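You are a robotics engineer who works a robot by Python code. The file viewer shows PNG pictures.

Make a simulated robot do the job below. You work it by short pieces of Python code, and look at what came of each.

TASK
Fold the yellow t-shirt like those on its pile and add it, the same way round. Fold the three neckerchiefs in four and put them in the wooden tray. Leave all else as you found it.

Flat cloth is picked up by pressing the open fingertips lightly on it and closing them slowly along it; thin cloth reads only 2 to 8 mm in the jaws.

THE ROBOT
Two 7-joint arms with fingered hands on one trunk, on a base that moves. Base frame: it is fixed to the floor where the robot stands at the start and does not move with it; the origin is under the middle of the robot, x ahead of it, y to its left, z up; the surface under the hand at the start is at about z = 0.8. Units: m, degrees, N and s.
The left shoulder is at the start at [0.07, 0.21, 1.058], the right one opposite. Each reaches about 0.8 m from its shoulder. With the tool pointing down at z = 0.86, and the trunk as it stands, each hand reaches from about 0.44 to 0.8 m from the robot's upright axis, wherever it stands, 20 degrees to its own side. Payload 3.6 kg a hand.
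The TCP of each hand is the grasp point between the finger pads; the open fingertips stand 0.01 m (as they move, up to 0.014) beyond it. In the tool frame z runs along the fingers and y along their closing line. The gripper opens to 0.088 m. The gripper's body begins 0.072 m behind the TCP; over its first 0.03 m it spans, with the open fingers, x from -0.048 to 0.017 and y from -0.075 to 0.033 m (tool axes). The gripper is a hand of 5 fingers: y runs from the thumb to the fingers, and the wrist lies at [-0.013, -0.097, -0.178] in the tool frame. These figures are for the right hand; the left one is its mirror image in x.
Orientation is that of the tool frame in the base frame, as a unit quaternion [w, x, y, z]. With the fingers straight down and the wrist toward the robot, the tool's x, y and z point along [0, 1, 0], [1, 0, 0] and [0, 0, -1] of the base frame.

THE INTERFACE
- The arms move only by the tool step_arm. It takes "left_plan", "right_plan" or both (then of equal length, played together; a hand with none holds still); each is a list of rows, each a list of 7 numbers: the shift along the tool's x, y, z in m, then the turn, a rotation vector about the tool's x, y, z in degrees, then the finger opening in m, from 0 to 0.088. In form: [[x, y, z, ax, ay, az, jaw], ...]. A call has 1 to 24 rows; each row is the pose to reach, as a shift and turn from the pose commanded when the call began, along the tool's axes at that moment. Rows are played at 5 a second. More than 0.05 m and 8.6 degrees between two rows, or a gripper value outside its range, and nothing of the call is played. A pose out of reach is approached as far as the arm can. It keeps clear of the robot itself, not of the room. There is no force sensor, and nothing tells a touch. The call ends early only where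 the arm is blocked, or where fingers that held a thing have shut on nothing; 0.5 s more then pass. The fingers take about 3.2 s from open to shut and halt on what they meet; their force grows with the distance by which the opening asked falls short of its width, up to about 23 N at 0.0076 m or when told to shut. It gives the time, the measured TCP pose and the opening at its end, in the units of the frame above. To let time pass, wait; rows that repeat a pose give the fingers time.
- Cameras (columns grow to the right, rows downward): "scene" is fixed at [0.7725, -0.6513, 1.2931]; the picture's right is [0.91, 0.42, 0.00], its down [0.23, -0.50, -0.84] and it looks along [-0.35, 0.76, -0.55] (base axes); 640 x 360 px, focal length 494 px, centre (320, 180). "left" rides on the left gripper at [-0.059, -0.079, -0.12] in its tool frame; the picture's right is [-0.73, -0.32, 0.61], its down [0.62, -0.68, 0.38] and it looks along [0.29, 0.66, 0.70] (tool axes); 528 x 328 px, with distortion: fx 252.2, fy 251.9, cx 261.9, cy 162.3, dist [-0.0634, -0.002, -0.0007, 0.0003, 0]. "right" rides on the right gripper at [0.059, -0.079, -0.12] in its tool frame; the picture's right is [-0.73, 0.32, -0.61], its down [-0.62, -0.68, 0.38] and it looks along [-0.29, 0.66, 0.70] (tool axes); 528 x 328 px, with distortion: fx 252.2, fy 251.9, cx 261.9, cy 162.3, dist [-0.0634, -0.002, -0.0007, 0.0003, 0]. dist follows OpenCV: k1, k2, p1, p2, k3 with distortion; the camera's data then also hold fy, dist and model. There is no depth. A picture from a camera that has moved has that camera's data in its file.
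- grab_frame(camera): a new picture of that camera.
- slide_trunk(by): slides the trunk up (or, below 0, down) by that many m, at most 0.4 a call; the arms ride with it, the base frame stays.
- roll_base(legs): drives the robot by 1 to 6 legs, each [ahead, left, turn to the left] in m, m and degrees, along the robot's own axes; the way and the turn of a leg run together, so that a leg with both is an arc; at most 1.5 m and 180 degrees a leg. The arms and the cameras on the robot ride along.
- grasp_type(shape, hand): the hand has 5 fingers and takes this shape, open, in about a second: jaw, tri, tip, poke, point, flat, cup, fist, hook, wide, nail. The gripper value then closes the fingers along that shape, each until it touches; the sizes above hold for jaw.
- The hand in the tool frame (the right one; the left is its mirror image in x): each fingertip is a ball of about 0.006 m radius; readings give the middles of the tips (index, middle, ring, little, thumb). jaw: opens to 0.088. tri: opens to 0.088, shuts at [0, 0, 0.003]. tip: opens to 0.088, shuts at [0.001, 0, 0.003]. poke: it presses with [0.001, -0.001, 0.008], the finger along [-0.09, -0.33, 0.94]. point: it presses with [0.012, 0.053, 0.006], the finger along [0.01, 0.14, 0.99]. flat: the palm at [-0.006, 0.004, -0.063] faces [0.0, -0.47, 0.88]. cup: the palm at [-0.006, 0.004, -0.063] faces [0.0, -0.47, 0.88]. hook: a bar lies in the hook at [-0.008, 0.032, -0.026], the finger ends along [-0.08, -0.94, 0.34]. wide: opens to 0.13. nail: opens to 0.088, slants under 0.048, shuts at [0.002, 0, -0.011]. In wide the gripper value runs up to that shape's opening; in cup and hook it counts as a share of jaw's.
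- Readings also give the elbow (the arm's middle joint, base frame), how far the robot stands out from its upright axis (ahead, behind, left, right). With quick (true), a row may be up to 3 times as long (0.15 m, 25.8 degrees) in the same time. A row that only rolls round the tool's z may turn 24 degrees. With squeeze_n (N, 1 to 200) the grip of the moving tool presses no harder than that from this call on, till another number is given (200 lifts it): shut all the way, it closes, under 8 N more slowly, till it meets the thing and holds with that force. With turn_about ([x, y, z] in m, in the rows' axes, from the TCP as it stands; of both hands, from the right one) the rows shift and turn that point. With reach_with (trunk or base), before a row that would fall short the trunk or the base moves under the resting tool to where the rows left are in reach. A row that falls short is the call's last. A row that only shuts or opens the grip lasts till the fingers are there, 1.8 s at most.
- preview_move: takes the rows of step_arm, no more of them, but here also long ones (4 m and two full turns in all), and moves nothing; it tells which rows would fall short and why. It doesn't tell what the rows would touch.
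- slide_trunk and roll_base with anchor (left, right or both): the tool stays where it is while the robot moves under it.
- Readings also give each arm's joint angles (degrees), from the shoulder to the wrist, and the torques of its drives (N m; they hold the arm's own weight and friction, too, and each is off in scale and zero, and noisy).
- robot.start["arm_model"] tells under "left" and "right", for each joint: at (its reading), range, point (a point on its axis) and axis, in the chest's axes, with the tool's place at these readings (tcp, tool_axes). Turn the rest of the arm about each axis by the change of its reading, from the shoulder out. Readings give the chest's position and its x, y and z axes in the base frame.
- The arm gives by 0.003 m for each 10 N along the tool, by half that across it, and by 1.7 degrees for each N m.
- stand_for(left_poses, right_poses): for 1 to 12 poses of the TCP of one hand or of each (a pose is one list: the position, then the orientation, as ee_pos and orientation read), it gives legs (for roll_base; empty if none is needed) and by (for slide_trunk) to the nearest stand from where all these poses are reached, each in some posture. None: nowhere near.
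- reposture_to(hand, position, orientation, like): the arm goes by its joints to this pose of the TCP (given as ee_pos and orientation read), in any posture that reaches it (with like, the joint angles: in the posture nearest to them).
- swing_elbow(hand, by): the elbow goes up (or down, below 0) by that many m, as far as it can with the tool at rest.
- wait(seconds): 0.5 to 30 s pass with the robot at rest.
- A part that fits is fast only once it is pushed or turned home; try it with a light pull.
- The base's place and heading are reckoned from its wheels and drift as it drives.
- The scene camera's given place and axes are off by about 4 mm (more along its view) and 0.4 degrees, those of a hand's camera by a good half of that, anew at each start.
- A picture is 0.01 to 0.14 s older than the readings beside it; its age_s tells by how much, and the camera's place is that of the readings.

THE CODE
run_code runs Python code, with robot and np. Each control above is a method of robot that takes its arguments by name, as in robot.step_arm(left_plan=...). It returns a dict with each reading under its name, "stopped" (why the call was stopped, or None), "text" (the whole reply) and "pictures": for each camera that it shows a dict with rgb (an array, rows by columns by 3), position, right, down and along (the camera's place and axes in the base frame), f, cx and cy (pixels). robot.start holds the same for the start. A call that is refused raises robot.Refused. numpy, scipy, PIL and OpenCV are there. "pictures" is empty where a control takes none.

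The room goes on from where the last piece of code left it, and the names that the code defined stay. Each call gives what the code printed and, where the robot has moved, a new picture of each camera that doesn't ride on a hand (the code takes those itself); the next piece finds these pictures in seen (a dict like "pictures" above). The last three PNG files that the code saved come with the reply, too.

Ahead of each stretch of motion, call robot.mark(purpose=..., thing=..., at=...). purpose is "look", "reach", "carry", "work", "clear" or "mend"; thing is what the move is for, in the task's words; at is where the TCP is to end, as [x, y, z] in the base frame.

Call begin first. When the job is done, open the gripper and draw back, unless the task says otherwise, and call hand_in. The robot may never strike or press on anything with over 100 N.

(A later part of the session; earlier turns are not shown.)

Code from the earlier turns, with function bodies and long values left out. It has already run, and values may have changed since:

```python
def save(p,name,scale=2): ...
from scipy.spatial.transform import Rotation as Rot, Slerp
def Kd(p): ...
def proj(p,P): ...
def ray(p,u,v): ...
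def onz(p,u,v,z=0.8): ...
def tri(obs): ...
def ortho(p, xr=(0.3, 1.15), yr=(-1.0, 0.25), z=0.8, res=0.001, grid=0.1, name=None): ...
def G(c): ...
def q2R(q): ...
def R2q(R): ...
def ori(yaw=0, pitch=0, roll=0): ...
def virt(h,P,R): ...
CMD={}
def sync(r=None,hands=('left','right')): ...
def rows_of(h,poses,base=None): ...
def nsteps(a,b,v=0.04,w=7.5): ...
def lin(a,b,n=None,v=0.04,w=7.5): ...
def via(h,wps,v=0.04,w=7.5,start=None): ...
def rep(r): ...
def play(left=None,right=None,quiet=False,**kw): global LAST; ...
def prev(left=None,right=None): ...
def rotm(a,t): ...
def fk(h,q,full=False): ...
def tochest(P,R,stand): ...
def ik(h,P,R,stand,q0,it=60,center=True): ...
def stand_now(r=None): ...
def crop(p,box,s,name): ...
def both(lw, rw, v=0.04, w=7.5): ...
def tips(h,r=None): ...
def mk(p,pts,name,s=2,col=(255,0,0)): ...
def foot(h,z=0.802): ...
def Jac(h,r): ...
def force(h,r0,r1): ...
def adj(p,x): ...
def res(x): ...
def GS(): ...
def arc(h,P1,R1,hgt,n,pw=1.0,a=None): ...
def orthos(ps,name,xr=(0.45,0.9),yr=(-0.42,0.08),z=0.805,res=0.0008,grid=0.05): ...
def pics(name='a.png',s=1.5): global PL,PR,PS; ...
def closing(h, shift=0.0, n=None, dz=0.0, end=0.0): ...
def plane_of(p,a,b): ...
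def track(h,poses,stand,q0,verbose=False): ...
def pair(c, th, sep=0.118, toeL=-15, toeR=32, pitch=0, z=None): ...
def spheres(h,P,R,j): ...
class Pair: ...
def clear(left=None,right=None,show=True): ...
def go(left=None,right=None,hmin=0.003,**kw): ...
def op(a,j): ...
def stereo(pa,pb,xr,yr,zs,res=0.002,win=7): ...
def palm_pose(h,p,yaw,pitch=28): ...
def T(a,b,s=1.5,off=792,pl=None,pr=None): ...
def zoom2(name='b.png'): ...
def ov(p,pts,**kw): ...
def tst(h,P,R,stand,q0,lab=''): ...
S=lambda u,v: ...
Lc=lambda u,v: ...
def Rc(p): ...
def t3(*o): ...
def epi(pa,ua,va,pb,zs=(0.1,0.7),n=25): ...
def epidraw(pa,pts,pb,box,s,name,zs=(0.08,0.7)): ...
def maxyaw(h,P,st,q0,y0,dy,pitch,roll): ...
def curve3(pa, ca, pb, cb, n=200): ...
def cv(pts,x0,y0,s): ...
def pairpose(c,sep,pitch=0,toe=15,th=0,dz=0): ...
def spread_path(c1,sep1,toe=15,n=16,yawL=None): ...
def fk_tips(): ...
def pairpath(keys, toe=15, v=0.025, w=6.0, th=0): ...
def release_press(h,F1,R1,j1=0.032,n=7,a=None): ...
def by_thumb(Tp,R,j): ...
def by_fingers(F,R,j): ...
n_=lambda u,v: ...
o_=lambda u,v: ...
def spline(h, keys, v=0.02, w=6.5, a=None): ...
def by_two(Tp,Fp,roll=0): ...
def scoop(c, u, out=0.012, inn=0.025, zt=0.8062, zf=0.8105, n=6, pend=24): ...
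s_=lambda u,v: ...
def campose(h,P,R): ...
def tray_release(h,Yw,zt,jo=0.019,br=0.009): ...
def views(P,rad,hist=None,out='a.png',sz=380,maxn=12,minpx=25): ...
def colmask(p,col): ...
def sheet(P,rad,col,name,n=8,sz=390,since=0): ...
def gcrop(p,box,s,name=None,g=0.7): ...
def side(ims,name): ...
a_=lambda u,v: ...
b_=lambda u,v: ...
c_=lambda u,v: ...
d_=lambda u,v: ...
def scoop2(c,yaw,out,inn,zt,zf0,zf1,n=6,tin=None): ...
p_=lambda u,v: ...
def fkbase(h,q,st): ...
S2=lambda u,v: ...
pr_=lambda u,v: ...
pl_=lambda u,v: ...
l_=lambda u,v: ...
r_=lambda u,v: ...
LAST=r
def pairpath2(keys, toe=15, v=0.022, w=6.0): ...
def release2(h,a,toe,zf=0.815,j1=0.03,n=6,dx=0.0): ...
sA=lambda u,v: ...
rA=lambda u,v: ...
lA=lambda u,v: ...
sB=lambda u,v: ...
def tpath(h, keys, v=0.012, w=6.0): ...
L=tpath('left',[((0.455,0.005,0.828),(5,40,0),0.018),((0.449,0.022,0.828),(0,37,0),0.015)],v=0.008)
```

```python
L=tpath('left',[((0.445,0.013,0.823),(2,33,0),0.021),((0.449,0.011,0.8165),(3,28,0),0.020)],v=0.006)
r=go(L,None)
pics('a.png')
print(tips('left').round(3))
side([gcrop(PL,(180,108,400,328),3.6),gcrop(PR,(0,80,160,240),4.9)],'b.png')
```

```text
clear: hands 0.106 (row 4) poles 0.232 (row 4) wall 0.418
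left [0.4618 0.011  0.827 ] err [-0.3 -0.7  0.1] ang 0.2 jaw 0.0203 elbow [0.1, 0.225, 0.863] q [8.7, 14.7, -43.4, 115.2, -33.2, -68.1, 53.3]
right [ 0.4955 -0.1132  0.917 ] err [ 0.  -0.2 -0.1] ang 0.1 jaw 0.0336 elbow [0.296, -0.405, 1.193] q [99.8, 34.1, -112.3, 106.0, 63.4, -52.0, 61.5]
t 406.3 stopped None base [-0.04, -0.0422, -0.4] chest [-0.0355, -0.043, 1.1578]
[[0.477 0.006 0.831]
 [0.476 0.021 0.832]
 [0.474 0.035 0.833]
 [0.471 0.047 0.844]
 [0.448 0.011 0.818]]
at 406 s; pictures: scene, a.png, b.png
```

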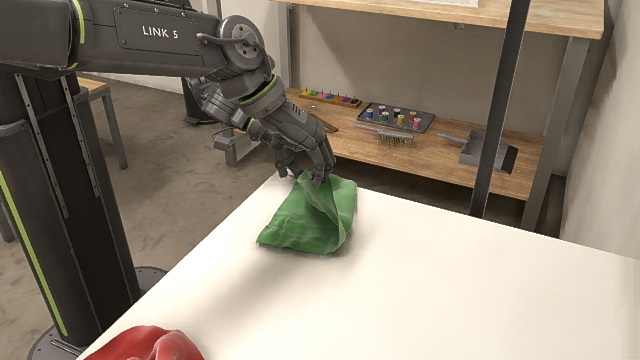

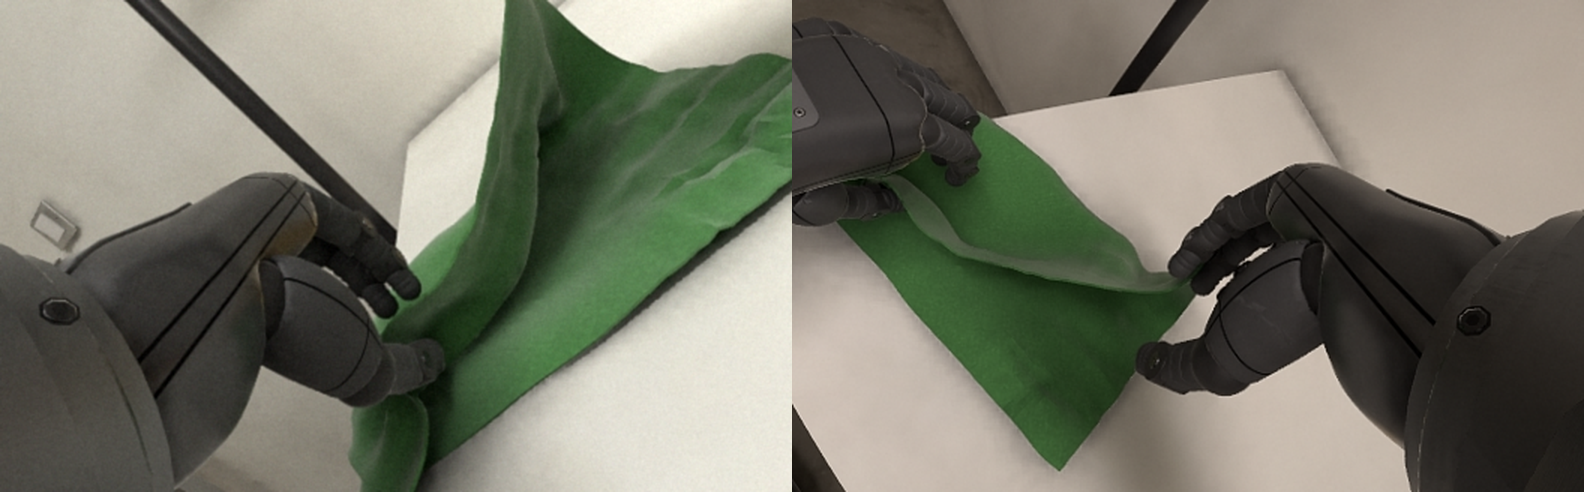

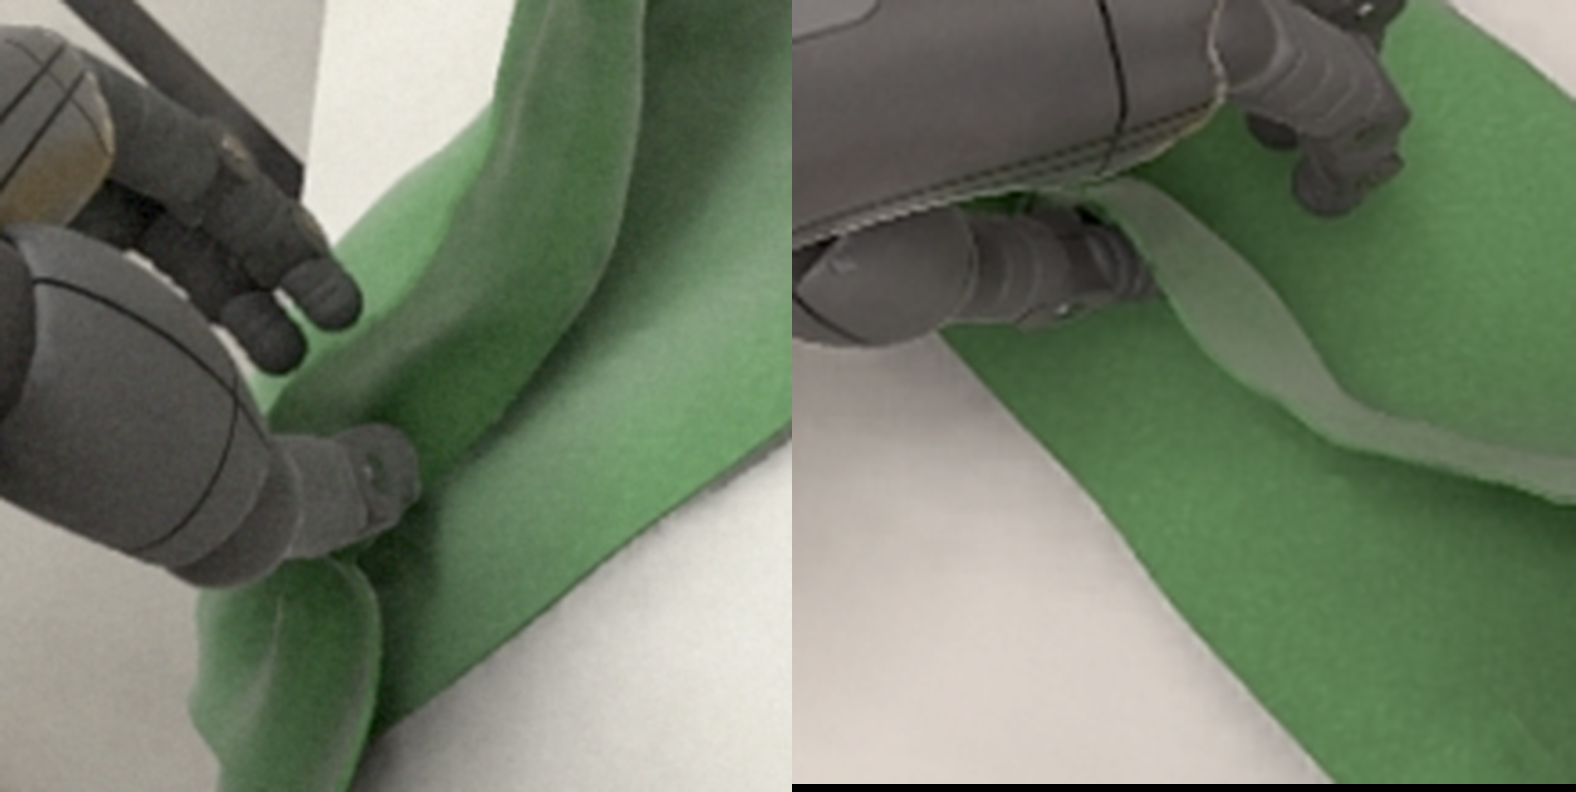

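```python
L=tpath('left',[((0.453,0.011,0.816),(3,24,0),0.010),((0.455,0.011,0.816),(3,22,0),0.0)],v=0.004)
L+=[L[-1]]*2
r=go(L,None)
pics('a.png')
print(tips('left').round(3))
side([gcrop(PL,(180,108,400,328),3.6),gcrop(PR,(0,80,160,240),4.9)],'b.png')
```

```text
clear: hands 0.099 (row 5) poles 0.232 (row 0) wall 0.418
left [0.4598 0.0112 0.8211] err [-0.1 -0.1 -0.1] ang 0.3 jaw 0.0 elbow [0.106, 0.216, 0.862] q [9.5, 12.8, -41.0, 115.2, -26.7, -72.2, 48.0]
right [ 0.4955 -0.1132  0.917 ] err [ 0.  -0.2 -0.1] ang 0.1 jaw 0.0336 elbow [0.296, -0.405, 1.192] q [99.9, 34.1, -112.3, 106.0, 63.6, -52.1, 61.5]
t 408.7 stopped None base [-0.04, -0.0422, -0.4] chest [-0.0355, -0.043, 1.1569]
[[0.463 0.006 0.819]
 [0.462 0.019 0.819]
 [0.457 0.034 0.82 ]
 [0.454 0.047 0.83 ]
 [0.456 0.01  0.818]]
at 409 s; pictures: scene, a.png, b.png
```

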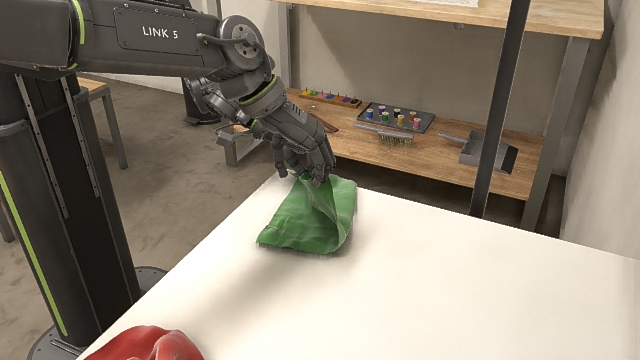

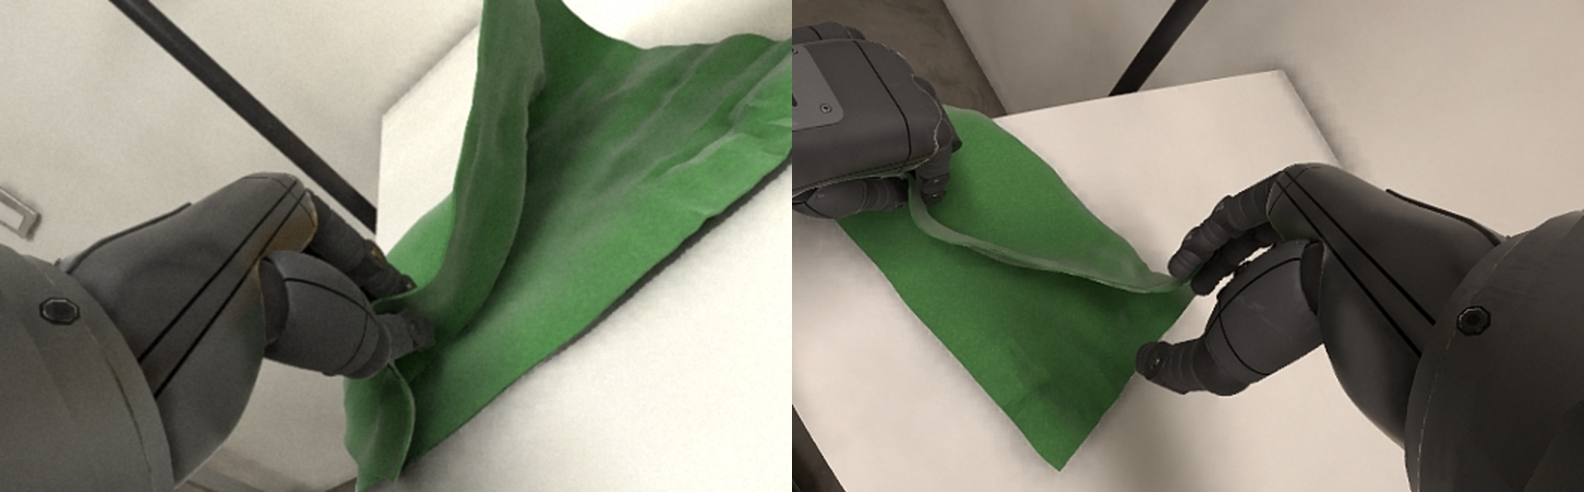

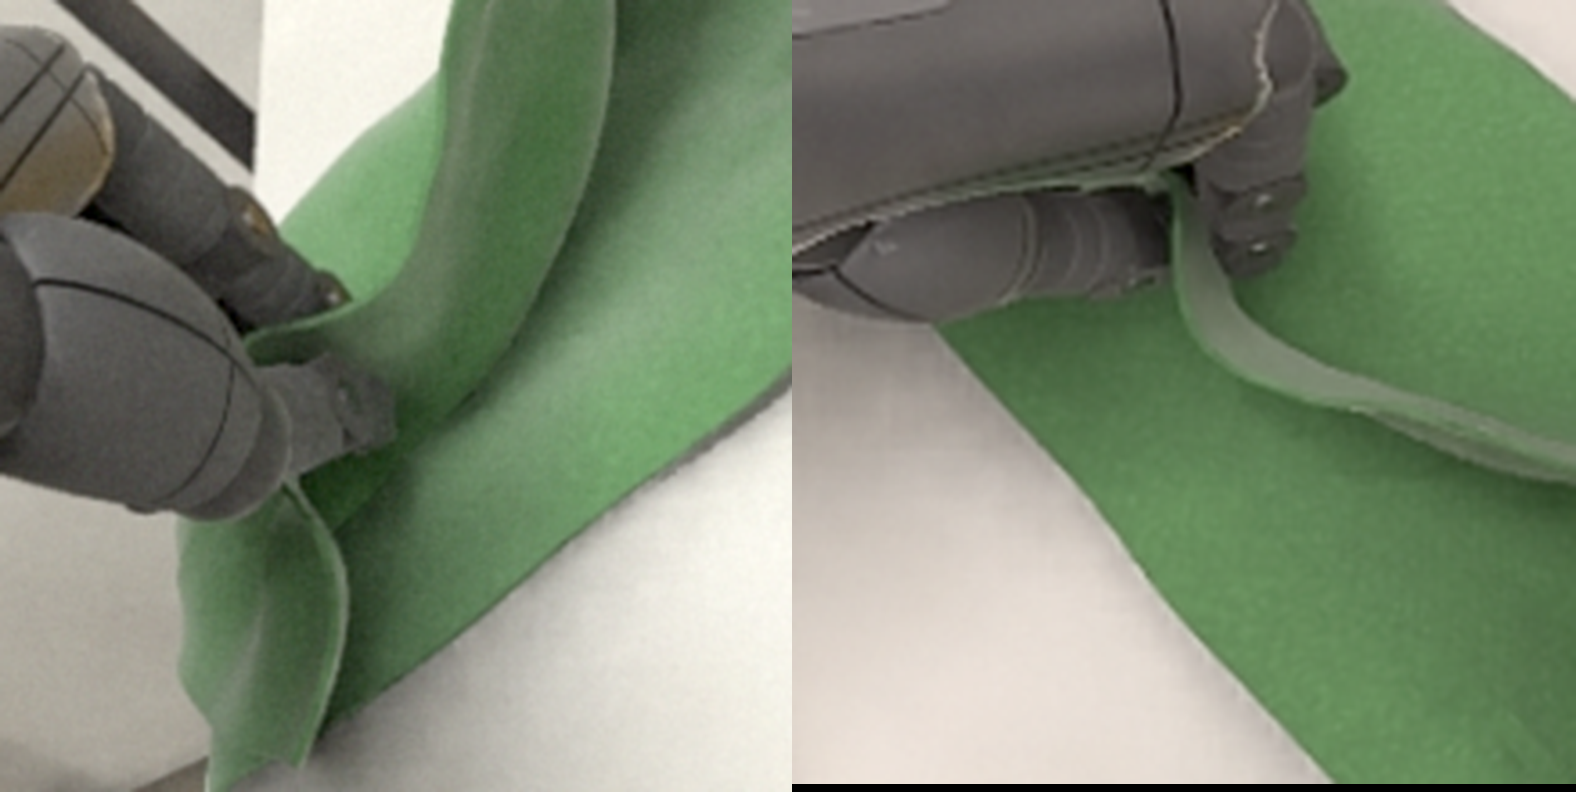

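```python
P0=CMD['left'][0]
robot.mark(purpose='mend',thing='green neckerchief',at=[0.492,0.035,0.885])
L=spline('left',[(P0,(3,22,0),0),((0.468,0.018,0.85),(1,20,0),0),((0.492,0.035,0.885),(-6,14,0),0)],v=0.012)
r=go(L,None)
pics('a.png')
print(tips('left').round(3))
side([gcrop(PL,(180,108,400,328),3.6),gcrop(PR,(0,20,240,260),3.3)],'b.png')
```

```text
clear: hands 0.048 (row 8) poles 0.197 (row 8) wall 0.418
left [0.4922 0.0343 0.885 ] err [ 0.2 -0.7  0. ] ang 0.2 jaw 0.0 elbow [0.13, 0.141, 0.866] q [13.2, -3.2, -17.9, 117.6, -9.1, -81.0, 10.4]
right [ 0.4955 -0.1134  0.917 ] err [ 0.  -0.4 -0.1] ang 0.1 jaw 0.0336 elbow [0.296, -0.405, 1.193] q [99.9, 34.1, -112.3, 106.0, 63.5, -52.1, 61.5]
t 411.6 stopped None base [-0.04, -0.0422, -0.4] chest [-0.0353, -0.0432, 1.1574]
[[0.495 0.029 0.883]
 [0.494 0.042 0.882]
 [0.493 0.058 0.885]
 [0.493 0.07  0.894]
 [0.489 0.034 0.882]]
at 412 s; pictures: scene, a.png, b.png
```

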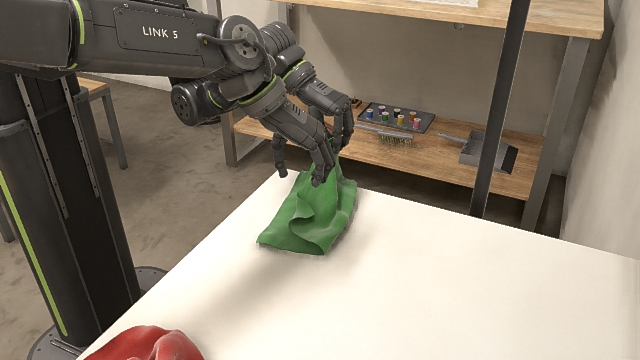

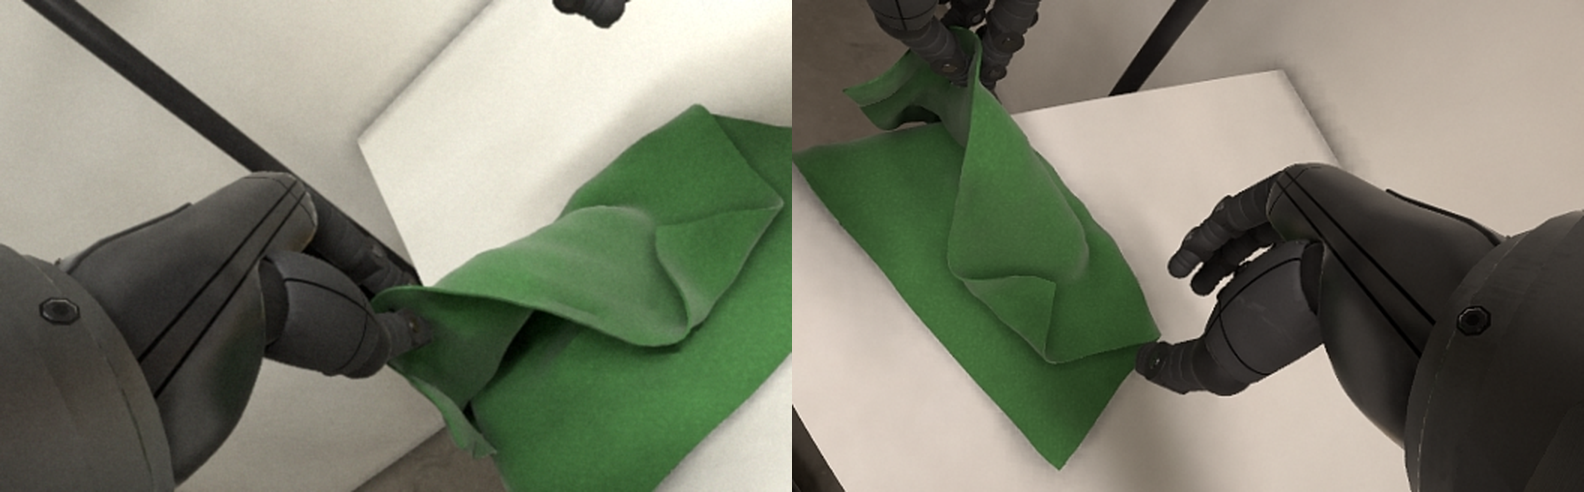

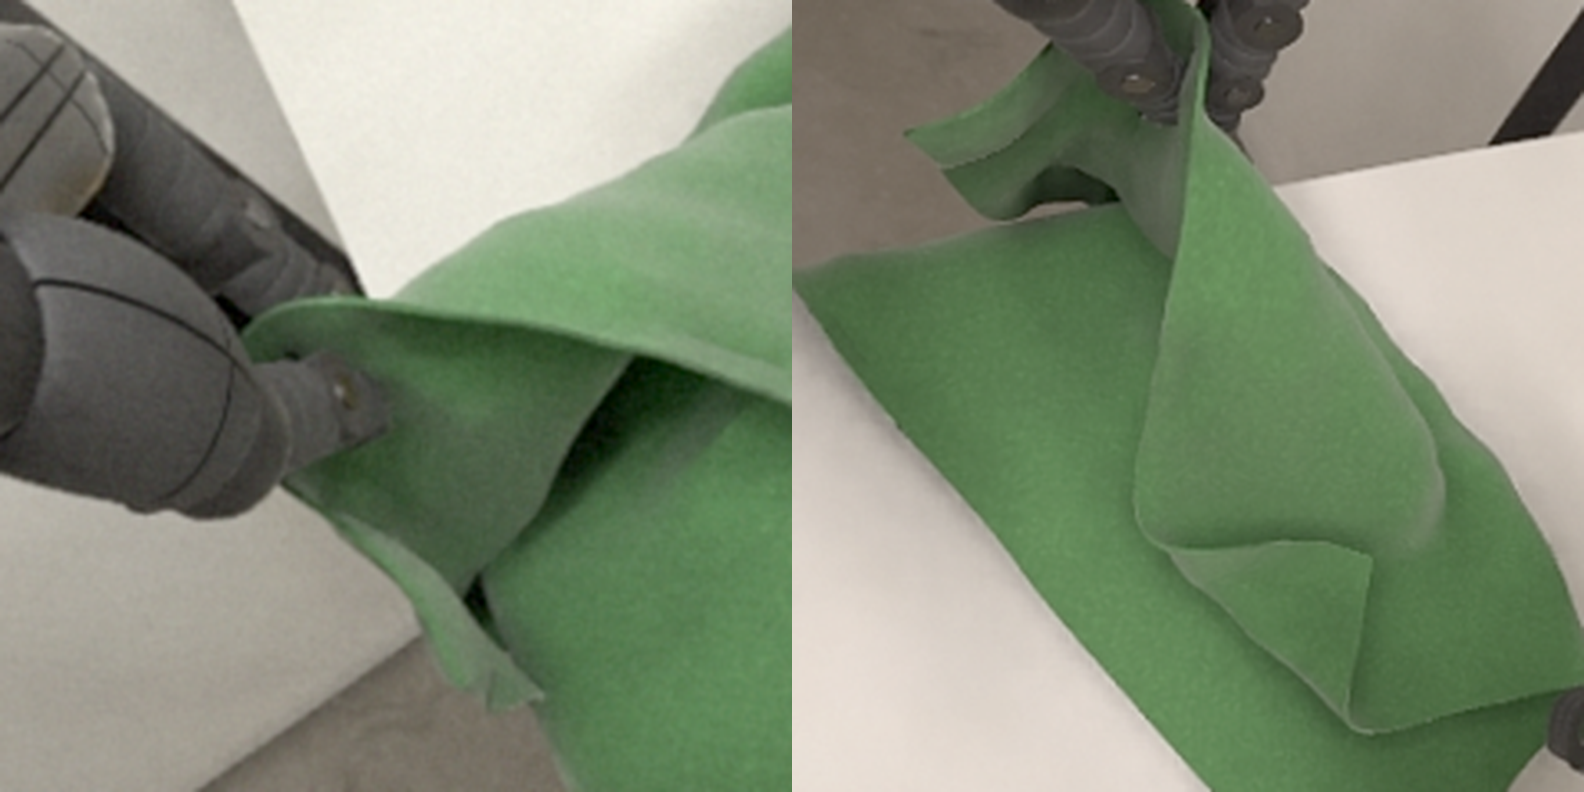

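```python
side([gcrop(PL,(380,50,528,250),4.0),gcrop(PR,(80,140,270,330),4.2),gcrop(PS,(250,170,370,270),6)],'b.png')
print('N',T((655,227),(1056,282)))
print('baseL',T((692,332),(966,279)),'baseR',T((783,205),(1050,360)),'foldR',T((697,104),(1160,337)))
print('B',T((497,453),(843,92)))
orthos([PL,PR],'a.png',xr=(0.36,0.62),yr=(-0.2,0.12),z=0.803,res=0.00042,grid=0.02)
```

```text
N (array([ 0.5047, -0.0716,  0.8114]), 0.0017)
baseL (array([ 0.461 , -0.0441,  0.804 ]), 0.0034) baseR (array([ 0.4758, -0.1106,  0.8055]), 0.003) foldR (array([ 0.5458, -0.1425,  0.812 ]), 0.0023)
B (array([0.4392, 0.0332, 0.8749]), 0.0061)
at 412 s; pictures: a.png
```

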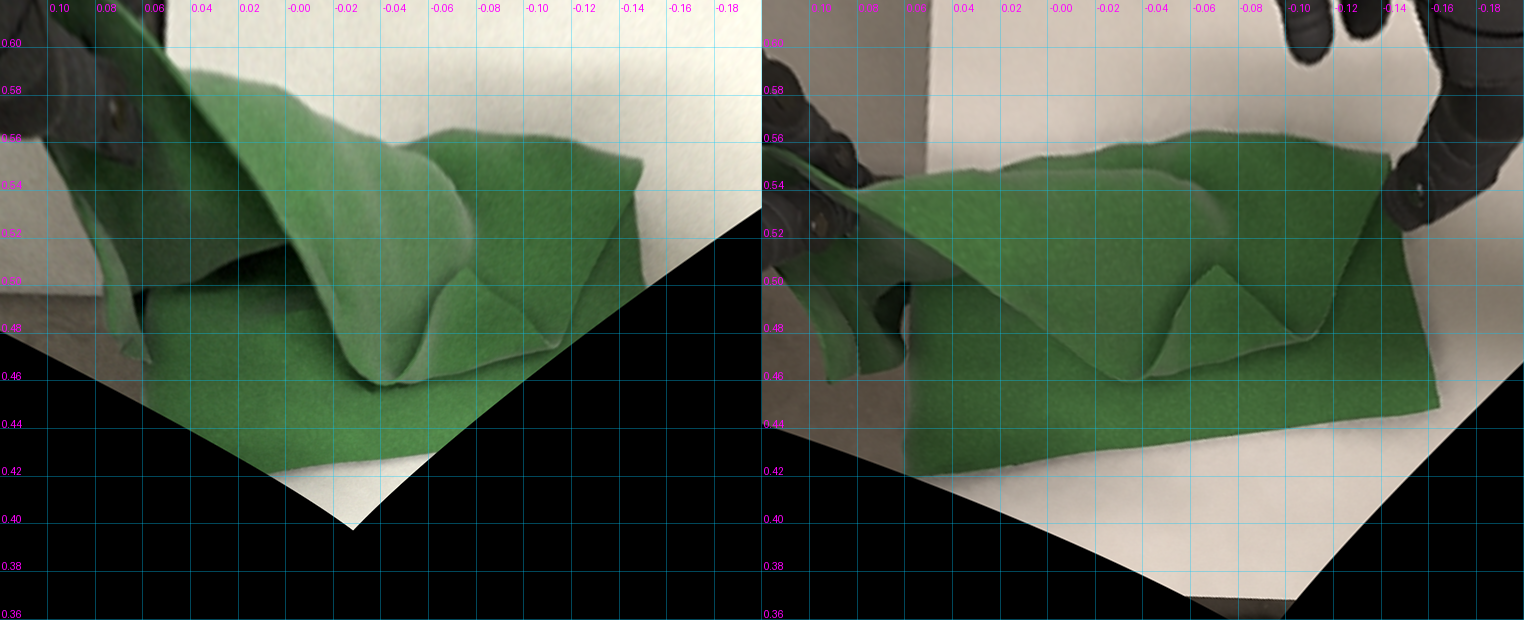

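```python
P0=CMD['left'][0]; Q0=CMD['right'][0]
L=spline('left',[(P0,(-6,14,0),0),((0.495,0.02,0.96),(-5,9,5),0),((0.50,-0.02,1.07),(-3,3,14),0),((0.50,-0.05,1.15),(0,0,20),0)],v=0.018)
Rr=spline('right',[(Q0,(22,-4,0),0.034),((0.50,-0.17,0.945),(22,-2,30),0.04),((0.515,-0.20,0.98),(22,0,62),0.046),((0.525,-0.19,1.0),(22,0,88),0.05)],v=0.02)
print(len(L),len(Rr)); clear(L,Rr); prev(L,Rr)
for h,pl in(('left',L),('right',Rr)): track(h,pl[::3],stand_now(),LAST[h+'_joint angles'],True)
```

```text
19 16
clear: hands 0.057 (row 0) poles 0.197 (row 2) wall 0.378
left hand would fall short: row 1, 2, 3, 4, 5, 6, 7, 8, 9, 10, 11, 12, 13, 14, 15, 16, 17, 18, 19 (row 1: the arm would meet the robot's body; short by 0.009 m and 1.0 degrees; another posture of the arm reaches the last pose; with reach_with the robot looks for a place from which the rows are in reach)
left fingertips at the last pose, as now bent (base frame): [[0.502, -0.054, 1.146], [0.501, -0.042, 1.15], [0.498, -0.029, 1.158], [0.5, -0.02, 1.172], [0.496, -0.05, 1.149]]
right fingertips at the last pose, as now bent (base frame): [[0.544, -0.178, 1.005], [0.545, -0.178, 0.991], [0.546, -0.182, 0.977], [0.552, -0.191, 0.964], [0.502, -0.195, 1.0]]
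  [0.492 0.033 0.896] [ 12. -16. -11. 117. -16. -81.  -3.] e0.000 a0.0 m0
  [0.494 0.026 0.936] [ 14. -23. -10. 117. -24. -81.  -7.] e0.016 a3.7 m0
  [0.496 0.014 0.98 ] [ 17. -23. -13. 115. -29. -81.  -5.] e0.039 a9.1 m0
  [ 0.499 -0.003  1.027] [ 21. -23. -17. 112. -33. -81.  -4.] e0.062 a14.6 m0
  [ 0.5   -0.021  1.073] [ 27. -23. -19. 108. -36. -81.  -3.] e0.085 a19.9 m0
  [ 0.5   -0.037  1.115] [ 32. -23. -20. 103. -38. -81.  -2.] e0.106 a24.4 m0
  [ 0.5  -0.05  1.15] [ 39. -23. -20.  98. -38. -81.  -1.] e0.124 a27.8 m0
  [ 0.496 -0.123  0.921] [ 87.  40. -96. 106.  62. -58.  54.] e0.000 a0.0 m23
  [ 0.498 -0.154  0.935] [ 77.  50. -83. 104.  77. -50.  40.] e0.000 a0.0 m31
  [ 0.503 -0.18   0.953] [ 65.  54. -68.  97.  99. -48.  22.] e0.000 a0.0 m33
  [ 0.512 -0.199  0.975] [ 49.  49. -45.  86. 114. -57.  10.] e0.000 a0.0 m24
  [ 0.52  -0.199  0.99 ] [ 41.  40. -30.  77. 120. -65.   9.] e0.000 a0.0 m16
  [ 0.525 -0.19   1.   ] [ 37.  32. -22.  72. 123. -68.  10.] e0.000 a0.0 m13
at 412 s; pictures: scene
```

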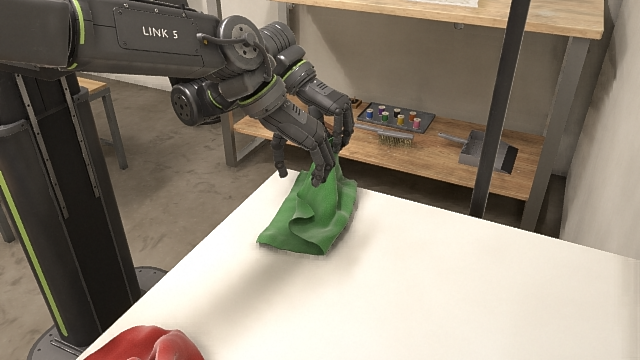

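```python
robot.mark(purpose='mend',thing='green neckerchief',at=[0.50,-0.05,1.15])
r=robot.swing_elbow(hand='left',by=0.25); LAST=r; rep(r)
prev(L,Rr)
track('left',L[::3],stand_now(),LAST['left_joint angles'],True);
```

```text
left [0.4923 0.0334 0.8862] err [ 0.3 -1.6  1.2] ang 0.2 jaw 0.0 elbow [0.13, 0.136, 0.866] q [13.2, -4.0, -17.4, 117.7, -9.5, -81.2, 9.6]
right [ 0.4955 -0.1134  0.917 ] err [ 0.  -0.4 -0.1] ang 0.1 jaw 0.0336 elbow [0.295, -0.405, 1.192] q [100.0, 34.2, -112.3, 106.1, 63.6, -52.1, 61.5]
t 412.4 stopped None base [-0.04, -0.0422, -0.4] chest [-0.0353, -0.0432, 1.1566]
left hand would fall short: row 1, 2, 3, 4, 5, 6, 7, 8, 9, 10, 11, 12, 13, 14, 15, 16, 17, 18, 19 (row 1: the arm would meet the robot's body; short by 0.009 m and 1.0 degrees; another posture of the arm reaches the last pose; with reach_with the robot looks for a place from which the rows are in reach)
left fingertips at the last pose, as now bent (base frame): [[0.502, -0.054, 1.146], [0.501, -0.042, 1.15], [0.498, -0.029, 1.158], [0.5, -0.02, 1.172], [0.496, -0.05, 1.149]]
right fingertips at the last pose, as now bent (base frame): [[0.544, -0.178, 1.005], [0.545, -0.178, 0.991], [0.546, -0.182, 0.977], [0.552, -0.191, 0.964], [0.502, -0.195, 1.0]]
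  [0.492 0.033 0.896] [ 12. -16. -10. 117. -16. -81.  -3.] e0.000 a0.0 m0
  [0.494 0.026 0.936] [ 14. -23. -10. 117. -24. -81.  -7.] e0.016 a3.8 m0
  [0.496 0.014 0.98 ] [ 17. -23. -13. 115. -29. -81.  -5.] e0.039 a9.2 m0
  [ 0.499 -0.003  1.027] [ 21. -23. -17. 112. -33. -81.  -4.] e0.063 a14.7 m0
  [ 0.5   -0.021  1.073] [ 27. -23. -19. 108. -36. -81.  -3.] e0.085 a20.0 m0
  [ 0.5   -0.037  1.115] [ 33. -23. -20. 103. -38. -81.  -2.] e0.106 a24.5 m0
  [ 0.5  -0.05  1.15] [ 39. -23. -20.  98. -38. -81.  -1.] e0.124 a27.8 m0
at 412 s; pictures: scene
```

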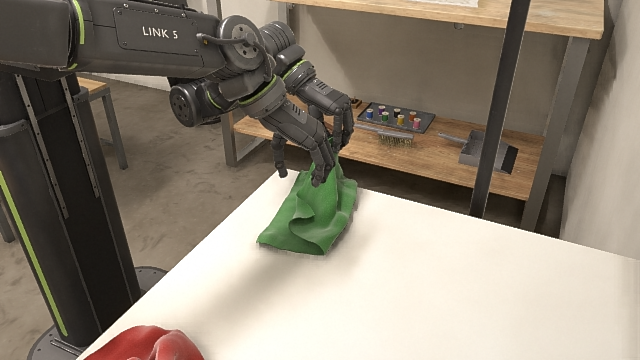

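```python
def manifold(h,P,R,stand,q0,n=60,step=4.0,sgn=1):
    Pt,Rt=tochest(P,R,stand); q=np.array(q0,float); out=[]; vprev=None
    for i in range(n):
        for k in range(20):
            p,r_,pts,axs=fk(h,q,True); e=np.concatenate([Pt-p,0.3*Rot.from_matrix(Rt@r_.T).as_rotvec()]); J=np.vstack([np.cross(axs,p-pts).T,0.3*axs.T])
            d=np.degrees(np.linalg.pinv(J)@e); q+=d*min(1,10/max(np.abs(d).max(),1e-9))
            if np.abs(d).max()<0.01: break
        v=np.linalg.svd(J)[2][-1]
        if vprev is None: v*=np.sign(v[1])*sgn
        elif v@vprev<0: v=-v
        vprev=v; out.append(q.copy()); q=q+v*step
    return np.array(out)
q0=LAST['left_joint angles']; st=stand_now()
for P,o in[((0.492,0.035,0.885),(-6,14,0)),((0.492,0.035,0.90),(-6,22,0)),((0.492,0.035,0.92),(-6,30,0)),((0.495,0.02,0.96),(-6,35,0))]:
    M=manifold('left',P,ori(*o),st,q0,n=45,step=5); print(P,o,'min q6',M[:,5].min().round()); print(M[::6].round())
qT=tst('left',(0.50,-0.05,1.15),ori(0,0,20),st,[119,33,-111,104,77,-67,75])
q1=tst('left',(0.495,0.02,0.96),ori(-5,9,5),st,[119,33,-111,104,77,-67,75])
```

```text
(0.492, 0.035, 0.885) (-6, 14, 0) min q6 -82.0
[[  13.   -4.  -17.  117.   -9.  -81.   10.]
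 [  20.   13.  -30.  117.   -2.  -82.   28.]
 [  31.   26.  -45.  117.    6.  -82.   46.]
 [  45.   35.  -62.  117.   12.  -79.   62.]
 [  62.   39.  -82.  117.   17.  -75.   76.]
 [  79.   39. -101.  117.   21.  -71.   90.]
 [  95.   34. -120.  117.   24.  -65.  104.]
 [ 109.   25. -137.  117.   25.  -59.  121.]]
(0.492, 0.035, 0.9) (-6, 22, 0) min q6 -77.0
[[  10.   -3.  -19.  121.  -11.  -73.   11.]
 [  17.   14.  -31.  121.   -7.  -76.   30.]
 [  29.   28.  -46.  121.   -2.  -77.   49.]
 [  43.   37.  -63.  121.    3.  -77.   65.]
 [  60.   41.  -82.  121.    7.  -76.   80.]
 [  77.   40. -102.  121.   11.  -74.   94.]
 [  94.   35. -120.  121.   14.  -71.  109.]
 [ 108.   25. -137.  121.   16.  -66.  126.]]
(0.492, 0.035, 0.92) (-6, 30, 0) min q6 -77.0
[[   7.   -2.  -19.  124.  -14.  -66.   12.]
 [  15.   15.  -31.  124.  -12.  -70.   32.]
 [  26.   29.  -46.  124.   -9.  -73.   51.]
 [  41.   38.  -63.  124.   -6.  -75.   67.]
 [  58.   42.  -82.  124.   -3.  -76.   82.]
 [  76.   41. -101.  124.    1.  -77.   96.]
 [  92.   36. -120.  124.    4.  -76.  111.]
 [ 107.   26. -137.  124.    8.  -74.  128.]]
(0.495, 0.02, 0.96) (-6, 35, 0) min q6 -81.0
[[   9.   -3.  -22.  126.  -17.  -66.   13.]
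 [  18.   13.  -33.  126.  -15.  -71.   33.]
 [  30.   26.  -47.  126.  -12.  -76.   51.]
 [  45.   35.  -64.  126.   -8.  -79.   68.]
 [  62.   40.  -83.  126.   -4.  -80.   83.]
 [  80.   39. -102.  126.   -0.  -81.   97.]
 [  97.   34. -120.  126.    4.  -80.  112.]
 [ 111.   24. -136.  126.    9.  -78.  130.]]
 left [ 0.5  -0.05  1.15] [ 137.    1. -121.   84.  100.  -77.   66.] e0.000 a0.0 m4
 left [0.495 0.02  0.96 ] [ 105.   30. -114.  116.   46.  -71.   94.] e0.000 a0.0 m10
at 412 s; pictures: none, as the robot has not moved
```

```python
def jpath(h,qa,qb,st,n=10):
    for t in np.arange(n+1)/n:
        o=fkbase(h,np.array(qa)+(np.array(qb)-qa)*t,st); 
        P=o[0]; R=o[1] if isinstance(o[1],Rot) else Rot.from_matrix(o[1])
        print('%.1f'%t,np.round(P,3),'z',R.apply([0,0,1]).round(2),'y',R.apply([0,1,0]).round(2))
for o in[(0,0,20),(0,10,20),(-10,10,20)]:
    qT=tst('left',(0.50,-0.03,1.15),ori(*o),st,[119,33,-111,104,77,-67,75])
jpath('left',np.array(q0),qT,st)
M=manifold('left',(0.50,-0.03,1.15),ori(-10,10,20),st,qT,n=20,step=5); print(M[::2].round())
```

```text
 left [ 0.5  -0.03  1.15] [ 138.    5. -121.   87.   98.  -76.   66.] e0.000 a0.0 m5
 left [ 0.5  -0.03  1.15] [ 140.    5. -121.   95.   88.  -75.   78.] e0.000 a0.0 m6
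 left [ 0.5  -0.03  1.15] [ 137.   12. -117.  100.   81.  -72.   72.] e0.000 a0.0 m9
0.0 [0.491 0.035 0.889] z [ 0.24 -0.03 -0.97] y [ 0.96 -0.1   0.25]
0.1 [ 0.507 -0.052  0.97 ] z [ 0.36 -0.18 -0.92] y [ 0.88 -0.26  0.39]
0.2 [ 0.492 -0.126  1.033] z [ 0.39 -0.29 -0.88] y [ 0.78 -0.41  0.48]
0.3 [ 0.463 -0.181  1.069] z [ 0.37 -0.33 -0.87] y [ 0.67 -0.55  0.5 ]
0.4 [ 0.433 -0.214  1.082] z [ 0.35 -0.3  -0.89] y [ 0.59 -0.67  0.46]
0.5 [ 0.416 -0.224  1.078] z [ 0.33 -0.21 -0.92] y [ 0.56 -0.74  0.37]
0.6 [ 0.414 -0.214  1.069] z [ 0.32 -0.08 -0.95] y [ 0.58 -0.77  0.26]
0.7 [ 0.429 -0.185  1.066] z [ 0.31  0.06 -0.95] y [ 0.67 -0.73  0.16]
0.8 [ 0.453 -0.142  1.077] z [ 0.28  0.19 -0.94] y [ 0.78 -0.61  0.11]
0.9 [ 0.48  -0.089  1.105] z [ 0.25  0.28 -0.93] y [ 0.9  -0.42  0.12]
1.0 [ 0.5  -0.03  1.15] z [ 0.22  0.31 -0.93] y [ 0.97 -0.17  0.17]
[[ 137.   12. -117.  100.   81.  -72.   72.]
 [ 132.   14. -111.  100.   77.  -77.   71.]
 [ 127.   15. -106.  100.   74.  -82.   70.]
 [ 122.   17. -100.  100.   70.  -87.   68.]
 [ 117.   17.  -94.  100.   66.  -92.   67.]
 [ 112.   17.  -89.  100.   62.  -96.   64.]
 [ 107.   17.  -83.  100.   57. -101.   62.]
 [ 102.   16.  -78.  100.   53. -105.   59.]
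 [  98.   15.  -72.  100.   48. -108.   56.]
 [  93.   13.  -67.  100.   43. -112.   52.]]
at 412 s; pictures: none, as the robot has not moved
```

```python
Pm=(0.492,0.035,0.90); M=manifold('left',Pm,ori(-6,22,0),st,q0,n=45,step=5)
for k in(9,12,18):
    print(M[k].round(),fkbase('left',M[k],st)[2][3].round(3)); jpath('left',np.array(q0),M[k],st,4)
```

```text
[ 22.  21. -38. 121.  -4. -77.  40.] [0.168 0.261 0.896]
0.0 [0.491 0.035 0.889] z [ 0.24 -0.03 -0.97] y [ 0.96 -0.1   0.25]
0.2 [0.496 0.032 0.9  ] z [ 0.3  -0.03 -0.95] y [ 0.95 -0.1   0.3 ]
0.5 [0.497 0.03  0.905] z [ 0.34 -0.03 -0.94] y [ 0.94 -0.1   0.34]
0.8 [0.495 0.031 0.905] z [ 0.36 -0.04 -0.93] y [ 0.93 -0.1   0.36]
1.0 [0.492 0.035 0.9  ] z [ 0.37 -0.04 -0.93] y [ 0.92 -0.1   0.37]
[ 29.  28. -46. 121.  -2. -77.  49.] [0.187 0.29  0.919]
0.0 [0.491 0.035 0.889] z [ 0.24 -0.03 -0.97] y [ 0.96 -0.1   0.25]
0.2 [0.498 0.026 0.906] z [ 0.31 -0.03 -0.95] y [ 0.94 -0.1   0.31]
0.5 [0.499 0.022 0.913] z [ 0.36 -0.04 -0.93] y [ 0.93 -0.11  0.36]
0.8 [0.497 0.024 0.911] z [ 0.37 -0.04 -0.93] y [ 0.92 -0.11  0.38]
1.0 [0.492 0.035 0.9  ] z [ 0.37 -0.04 -0.93] y [ 0.92 -0.1   0.37]
[ 43.  37. -63. 121.   3. -77.  65.] [0.224 0.328 0.975]
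0.0 [0.491 0.035 0.889] z [ 0.24 -0.03 -0.97] y [ 0.96 -0.1   0.25]
0.2 [0.502 0.008 0.924] z [ 0.35 -0.05 -0.93] y [ 0.93 -0.13  0.35]
0.5 [ 0.501 -0.006  0.934] z [ 0.4  -0.07 -0.91] y [ 0.9  -0.16  0.4 ]
0.8 [0.496 0.002 0.923] z [ 0.4  -0.07 -0.91] y [ 0.9  -0.15  0.41]
1.0 [0.492 0.035 0.9  ] z [ 0.37 -0.04 -0.93] y [ 0.92 -0.1   0.37]
at 412 s; pictures: none, as the robot has not moved
```

```python
Rm=ori(-6,22,0); qq=Rm.as_quat()
r=robot.reposture_to(hand='left',position=list(Pm),orientation=[qq[3],*qq[:3]],like=list(M[12])); LAST=r; CMD['left']=(np.array(Pm),Rm,0.0); rep(r)
L=spline('left',[(Pm,(-6,22,0),0),((0.495,0.025,0.96),(-7,22,3),0),((0.50,0.0,1.06),(-9,17,12),0),((0.50,-0.03,1.15),(-10,10,20),0)],v=0.018)
clear(L,Rr); prev(L,Rr)
```

```text
left [0.4921 0.035  0.8998] err [ 0.1  0.  -0.2] ang 0.0 jaw 0.0 elbow [0.182, 0.285, 0.915] q [27.1, 26.6, -43.9, 121.4, -2.4, -77.4, 47.1]
right [ 0.4955 -0.113   0.917 ] err [ 0.   0.  -0.1] ang 0.1 jaw 0.0336 elbow [0.296, -0.405, 1.193] q [99.9, 34.2, -112.3, 106.1, 63.5, -52.1, 61.6]
t 414.0 stopped None base [-0.04, -0.0422, -0.4] chest [-0.0352, -0.0427, 1.1573]
clear: hands 0.066 (row 0) poles 0.201 (row 1) wall 0.378
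left hand would fall short: row 4, 5, 6, 7, 8, 9, 10, 11, 12, 13, 14, 15, 16, 17 (row 4: the arm would meet the robot's body; short by 0.01 m and 1.0 degrees; another posture of the arm reaches the last pose; with reach_with the robot looks for a place from which the rows are in reach)
left fingertips at the last pose, as now bent (base frame): [[0.502, -0.034, 1.146], [0.503, -0.021, 1.149], [0.5, -0.008, 1.157], [0.502, 0.001, 1.171], [0.497, -0.029, 1.147]]
right fingertips at the last pose, as now bent (base frame): [[0.544, -0.178, 1.005], [0.545, -0.178, 0.991], [0.546, -0.182, 0.977], [0.552, -0.191, 0.964], [0.502, -0.195, 1.0]]
at 414 s; pictures: scene
```

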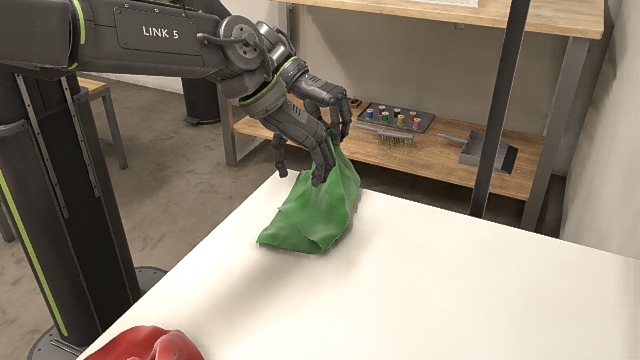

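```python
r=robot.swing_elbow(hand='left',by=0.27); LAST=r; rep(r)
prev(L,Rr)
pics('a.png')
orthos([PL,PR],'b.png',xr=(0.36,0.62),yr=(-0.2,0.12),z=0.803,res=0.00042,grid=0.02)
gcrop(PS,(240,110,390,270),5,'c.png');
```

```text
left [0.4923 0.0351 0.9004] err [0.3 0.1 0.4] ang 0.1 jaw 0.0 elbow [0.304, 0.311, 1.184] q [99.4, 32.7, -126.6, 121.6, 14.2, -69.9, 114.7]
right [ 0.4955 -0.1128  0.9171] err [0.  0.2 0. ] ang 0.1 jaw 0.0336 elbow [0.295, -0.406, 1.1931] q [100.0, 34.2, -112.3, 106.2, 63.5, -52.1, 61.6]
t 416.1 stopped None base [-0.04, -0.0422, -0.4] chest [-0.0348, -0.0425, 1.1569]
every row is in reach
left fingertips at the last pose, as now bent (base frame): [[0.502, -0.034, 1.146], [0.503, -0.021, 1.149], [0.5, -0.008, 1.157], [0.502, 0.001, 1.171], [0.497, -0.029, 1.147]]
right fingertips at the last pose, as now bent (base frame): [[0.544, -0.178, 1.005], [0.545, -0.178, 0.991], [0.546, -0.182, 0.977], [0.552, -0.191, 0.964], [0.502, -0.195, 1.0]]
at 416 s; pictures: scene, a.png, b.png, c.png
```

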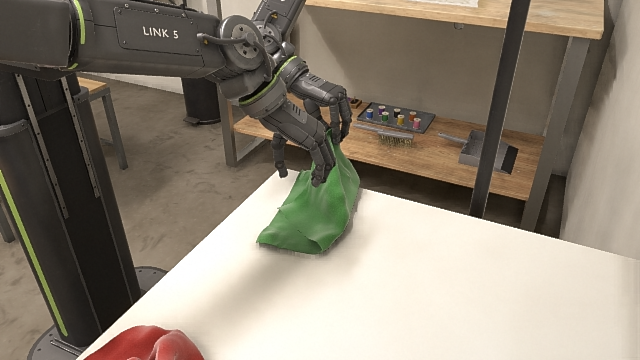

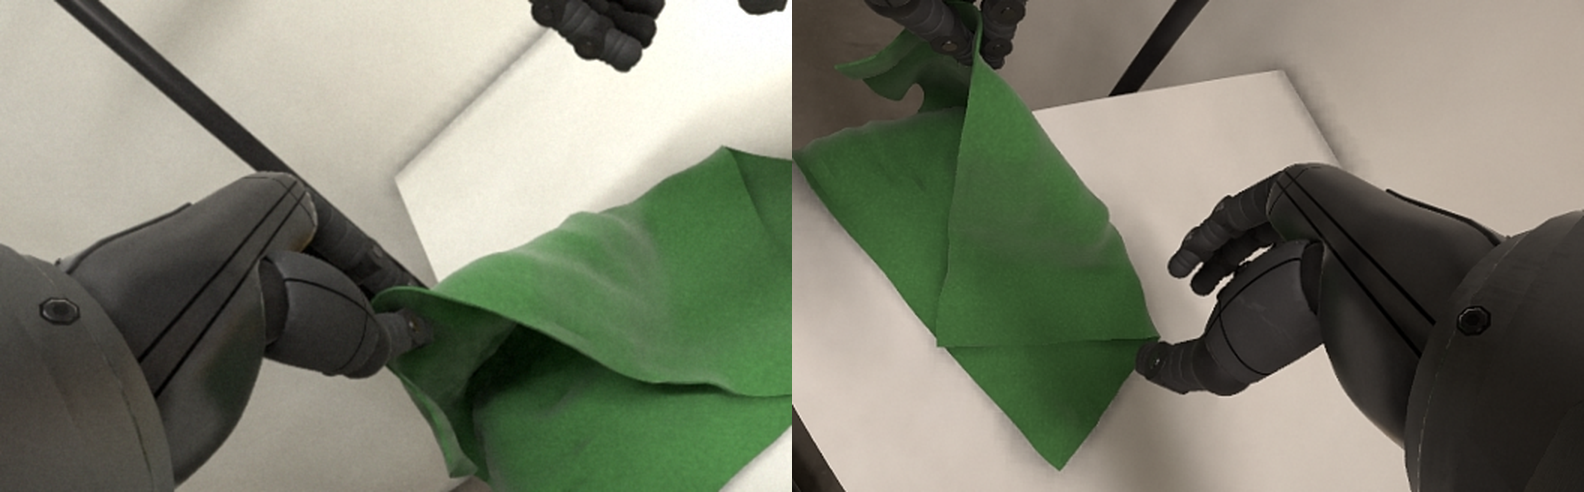

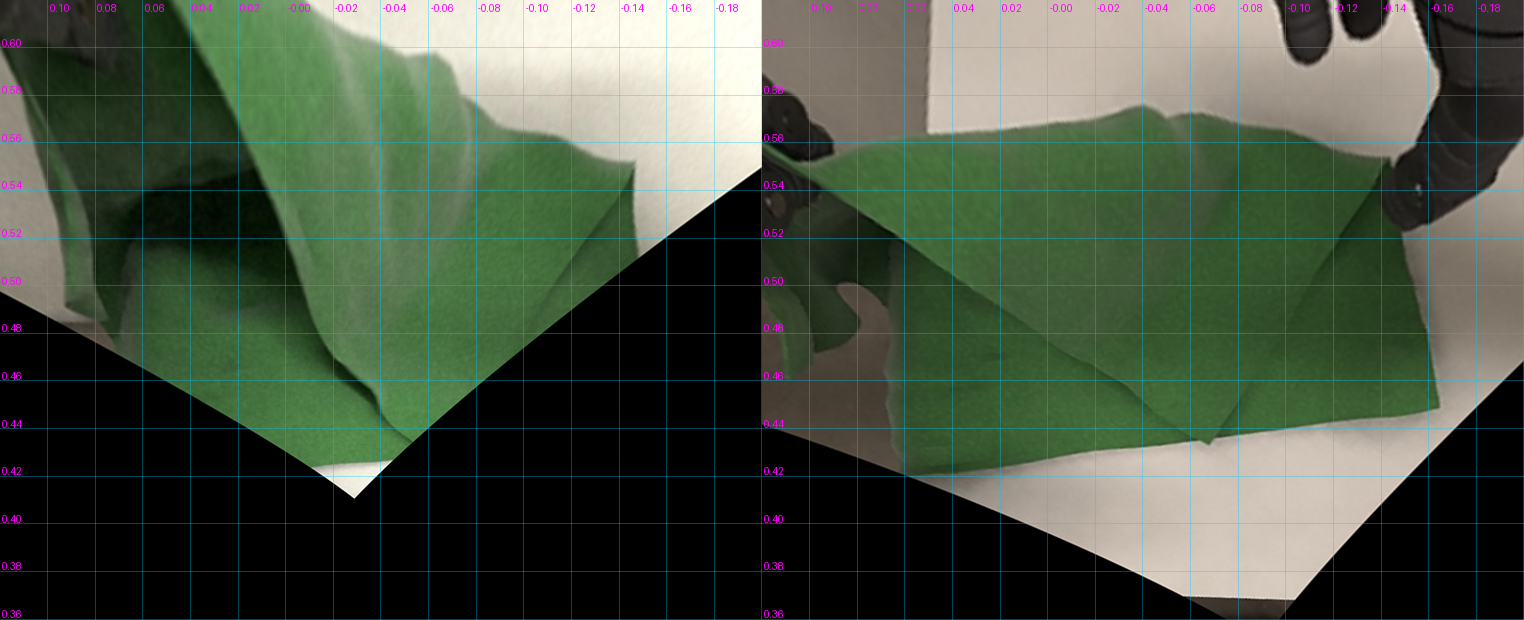

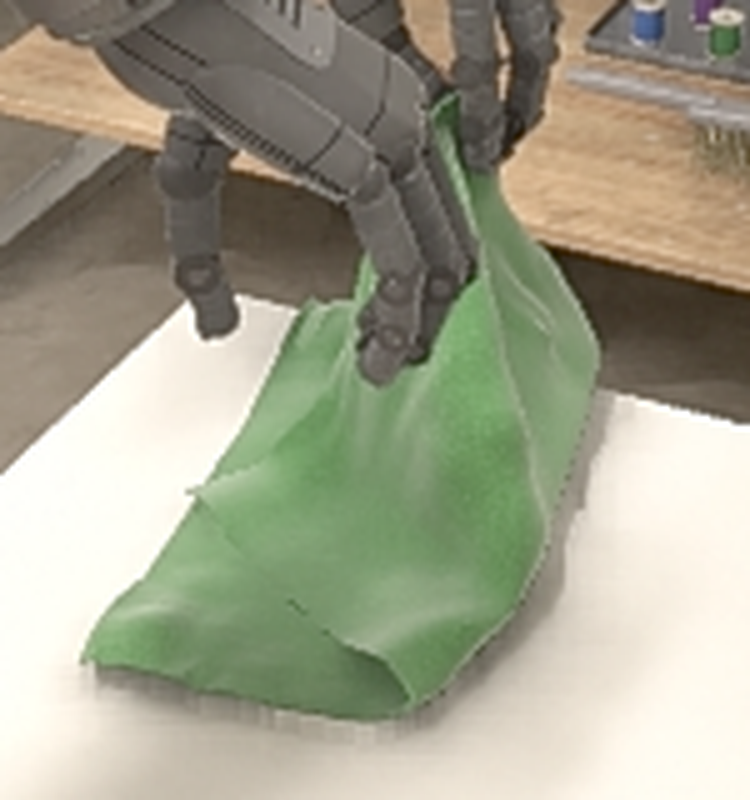

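```python
robot.mark(purpose='mend',thing='green neckerchief',at=[0.50,-0.03,1.15])
r=go(L,Rr)
r=robot.wait(seconds=1.5); LAST=r
pics('a.png'); save(PS,'s.png',2)
```

```text
clear: hands 0.066 (row 0) poles 0.201 (row 1) wall 0.378
left [ 0.4997 -0.0302  1.1499] err [-0.3 -0.2 -0.1] ang 0.3 jaw 0.0 elbow [0.245, 0.202, 1.379] q [139.0, 11.5, -118.9, 101.3, 82.6, -70.1, 73.2]
right [ 0.5242 -0.1894  0.9997] err [-0.8  0.6 -0.3] ang 0.3 jaw 0.0493 elbow [0.215, -0.456, 1.018] q [48.7, 45.2, -50.8, 73.3, 150.4, -57.0, -2.2]
t 420.8 stopped None base [-0.04, -0.0422, -0.4] chest [-0.035, -0.0438, 1.1572]
at 422 s; pictures: scene, a.png, s.png
```

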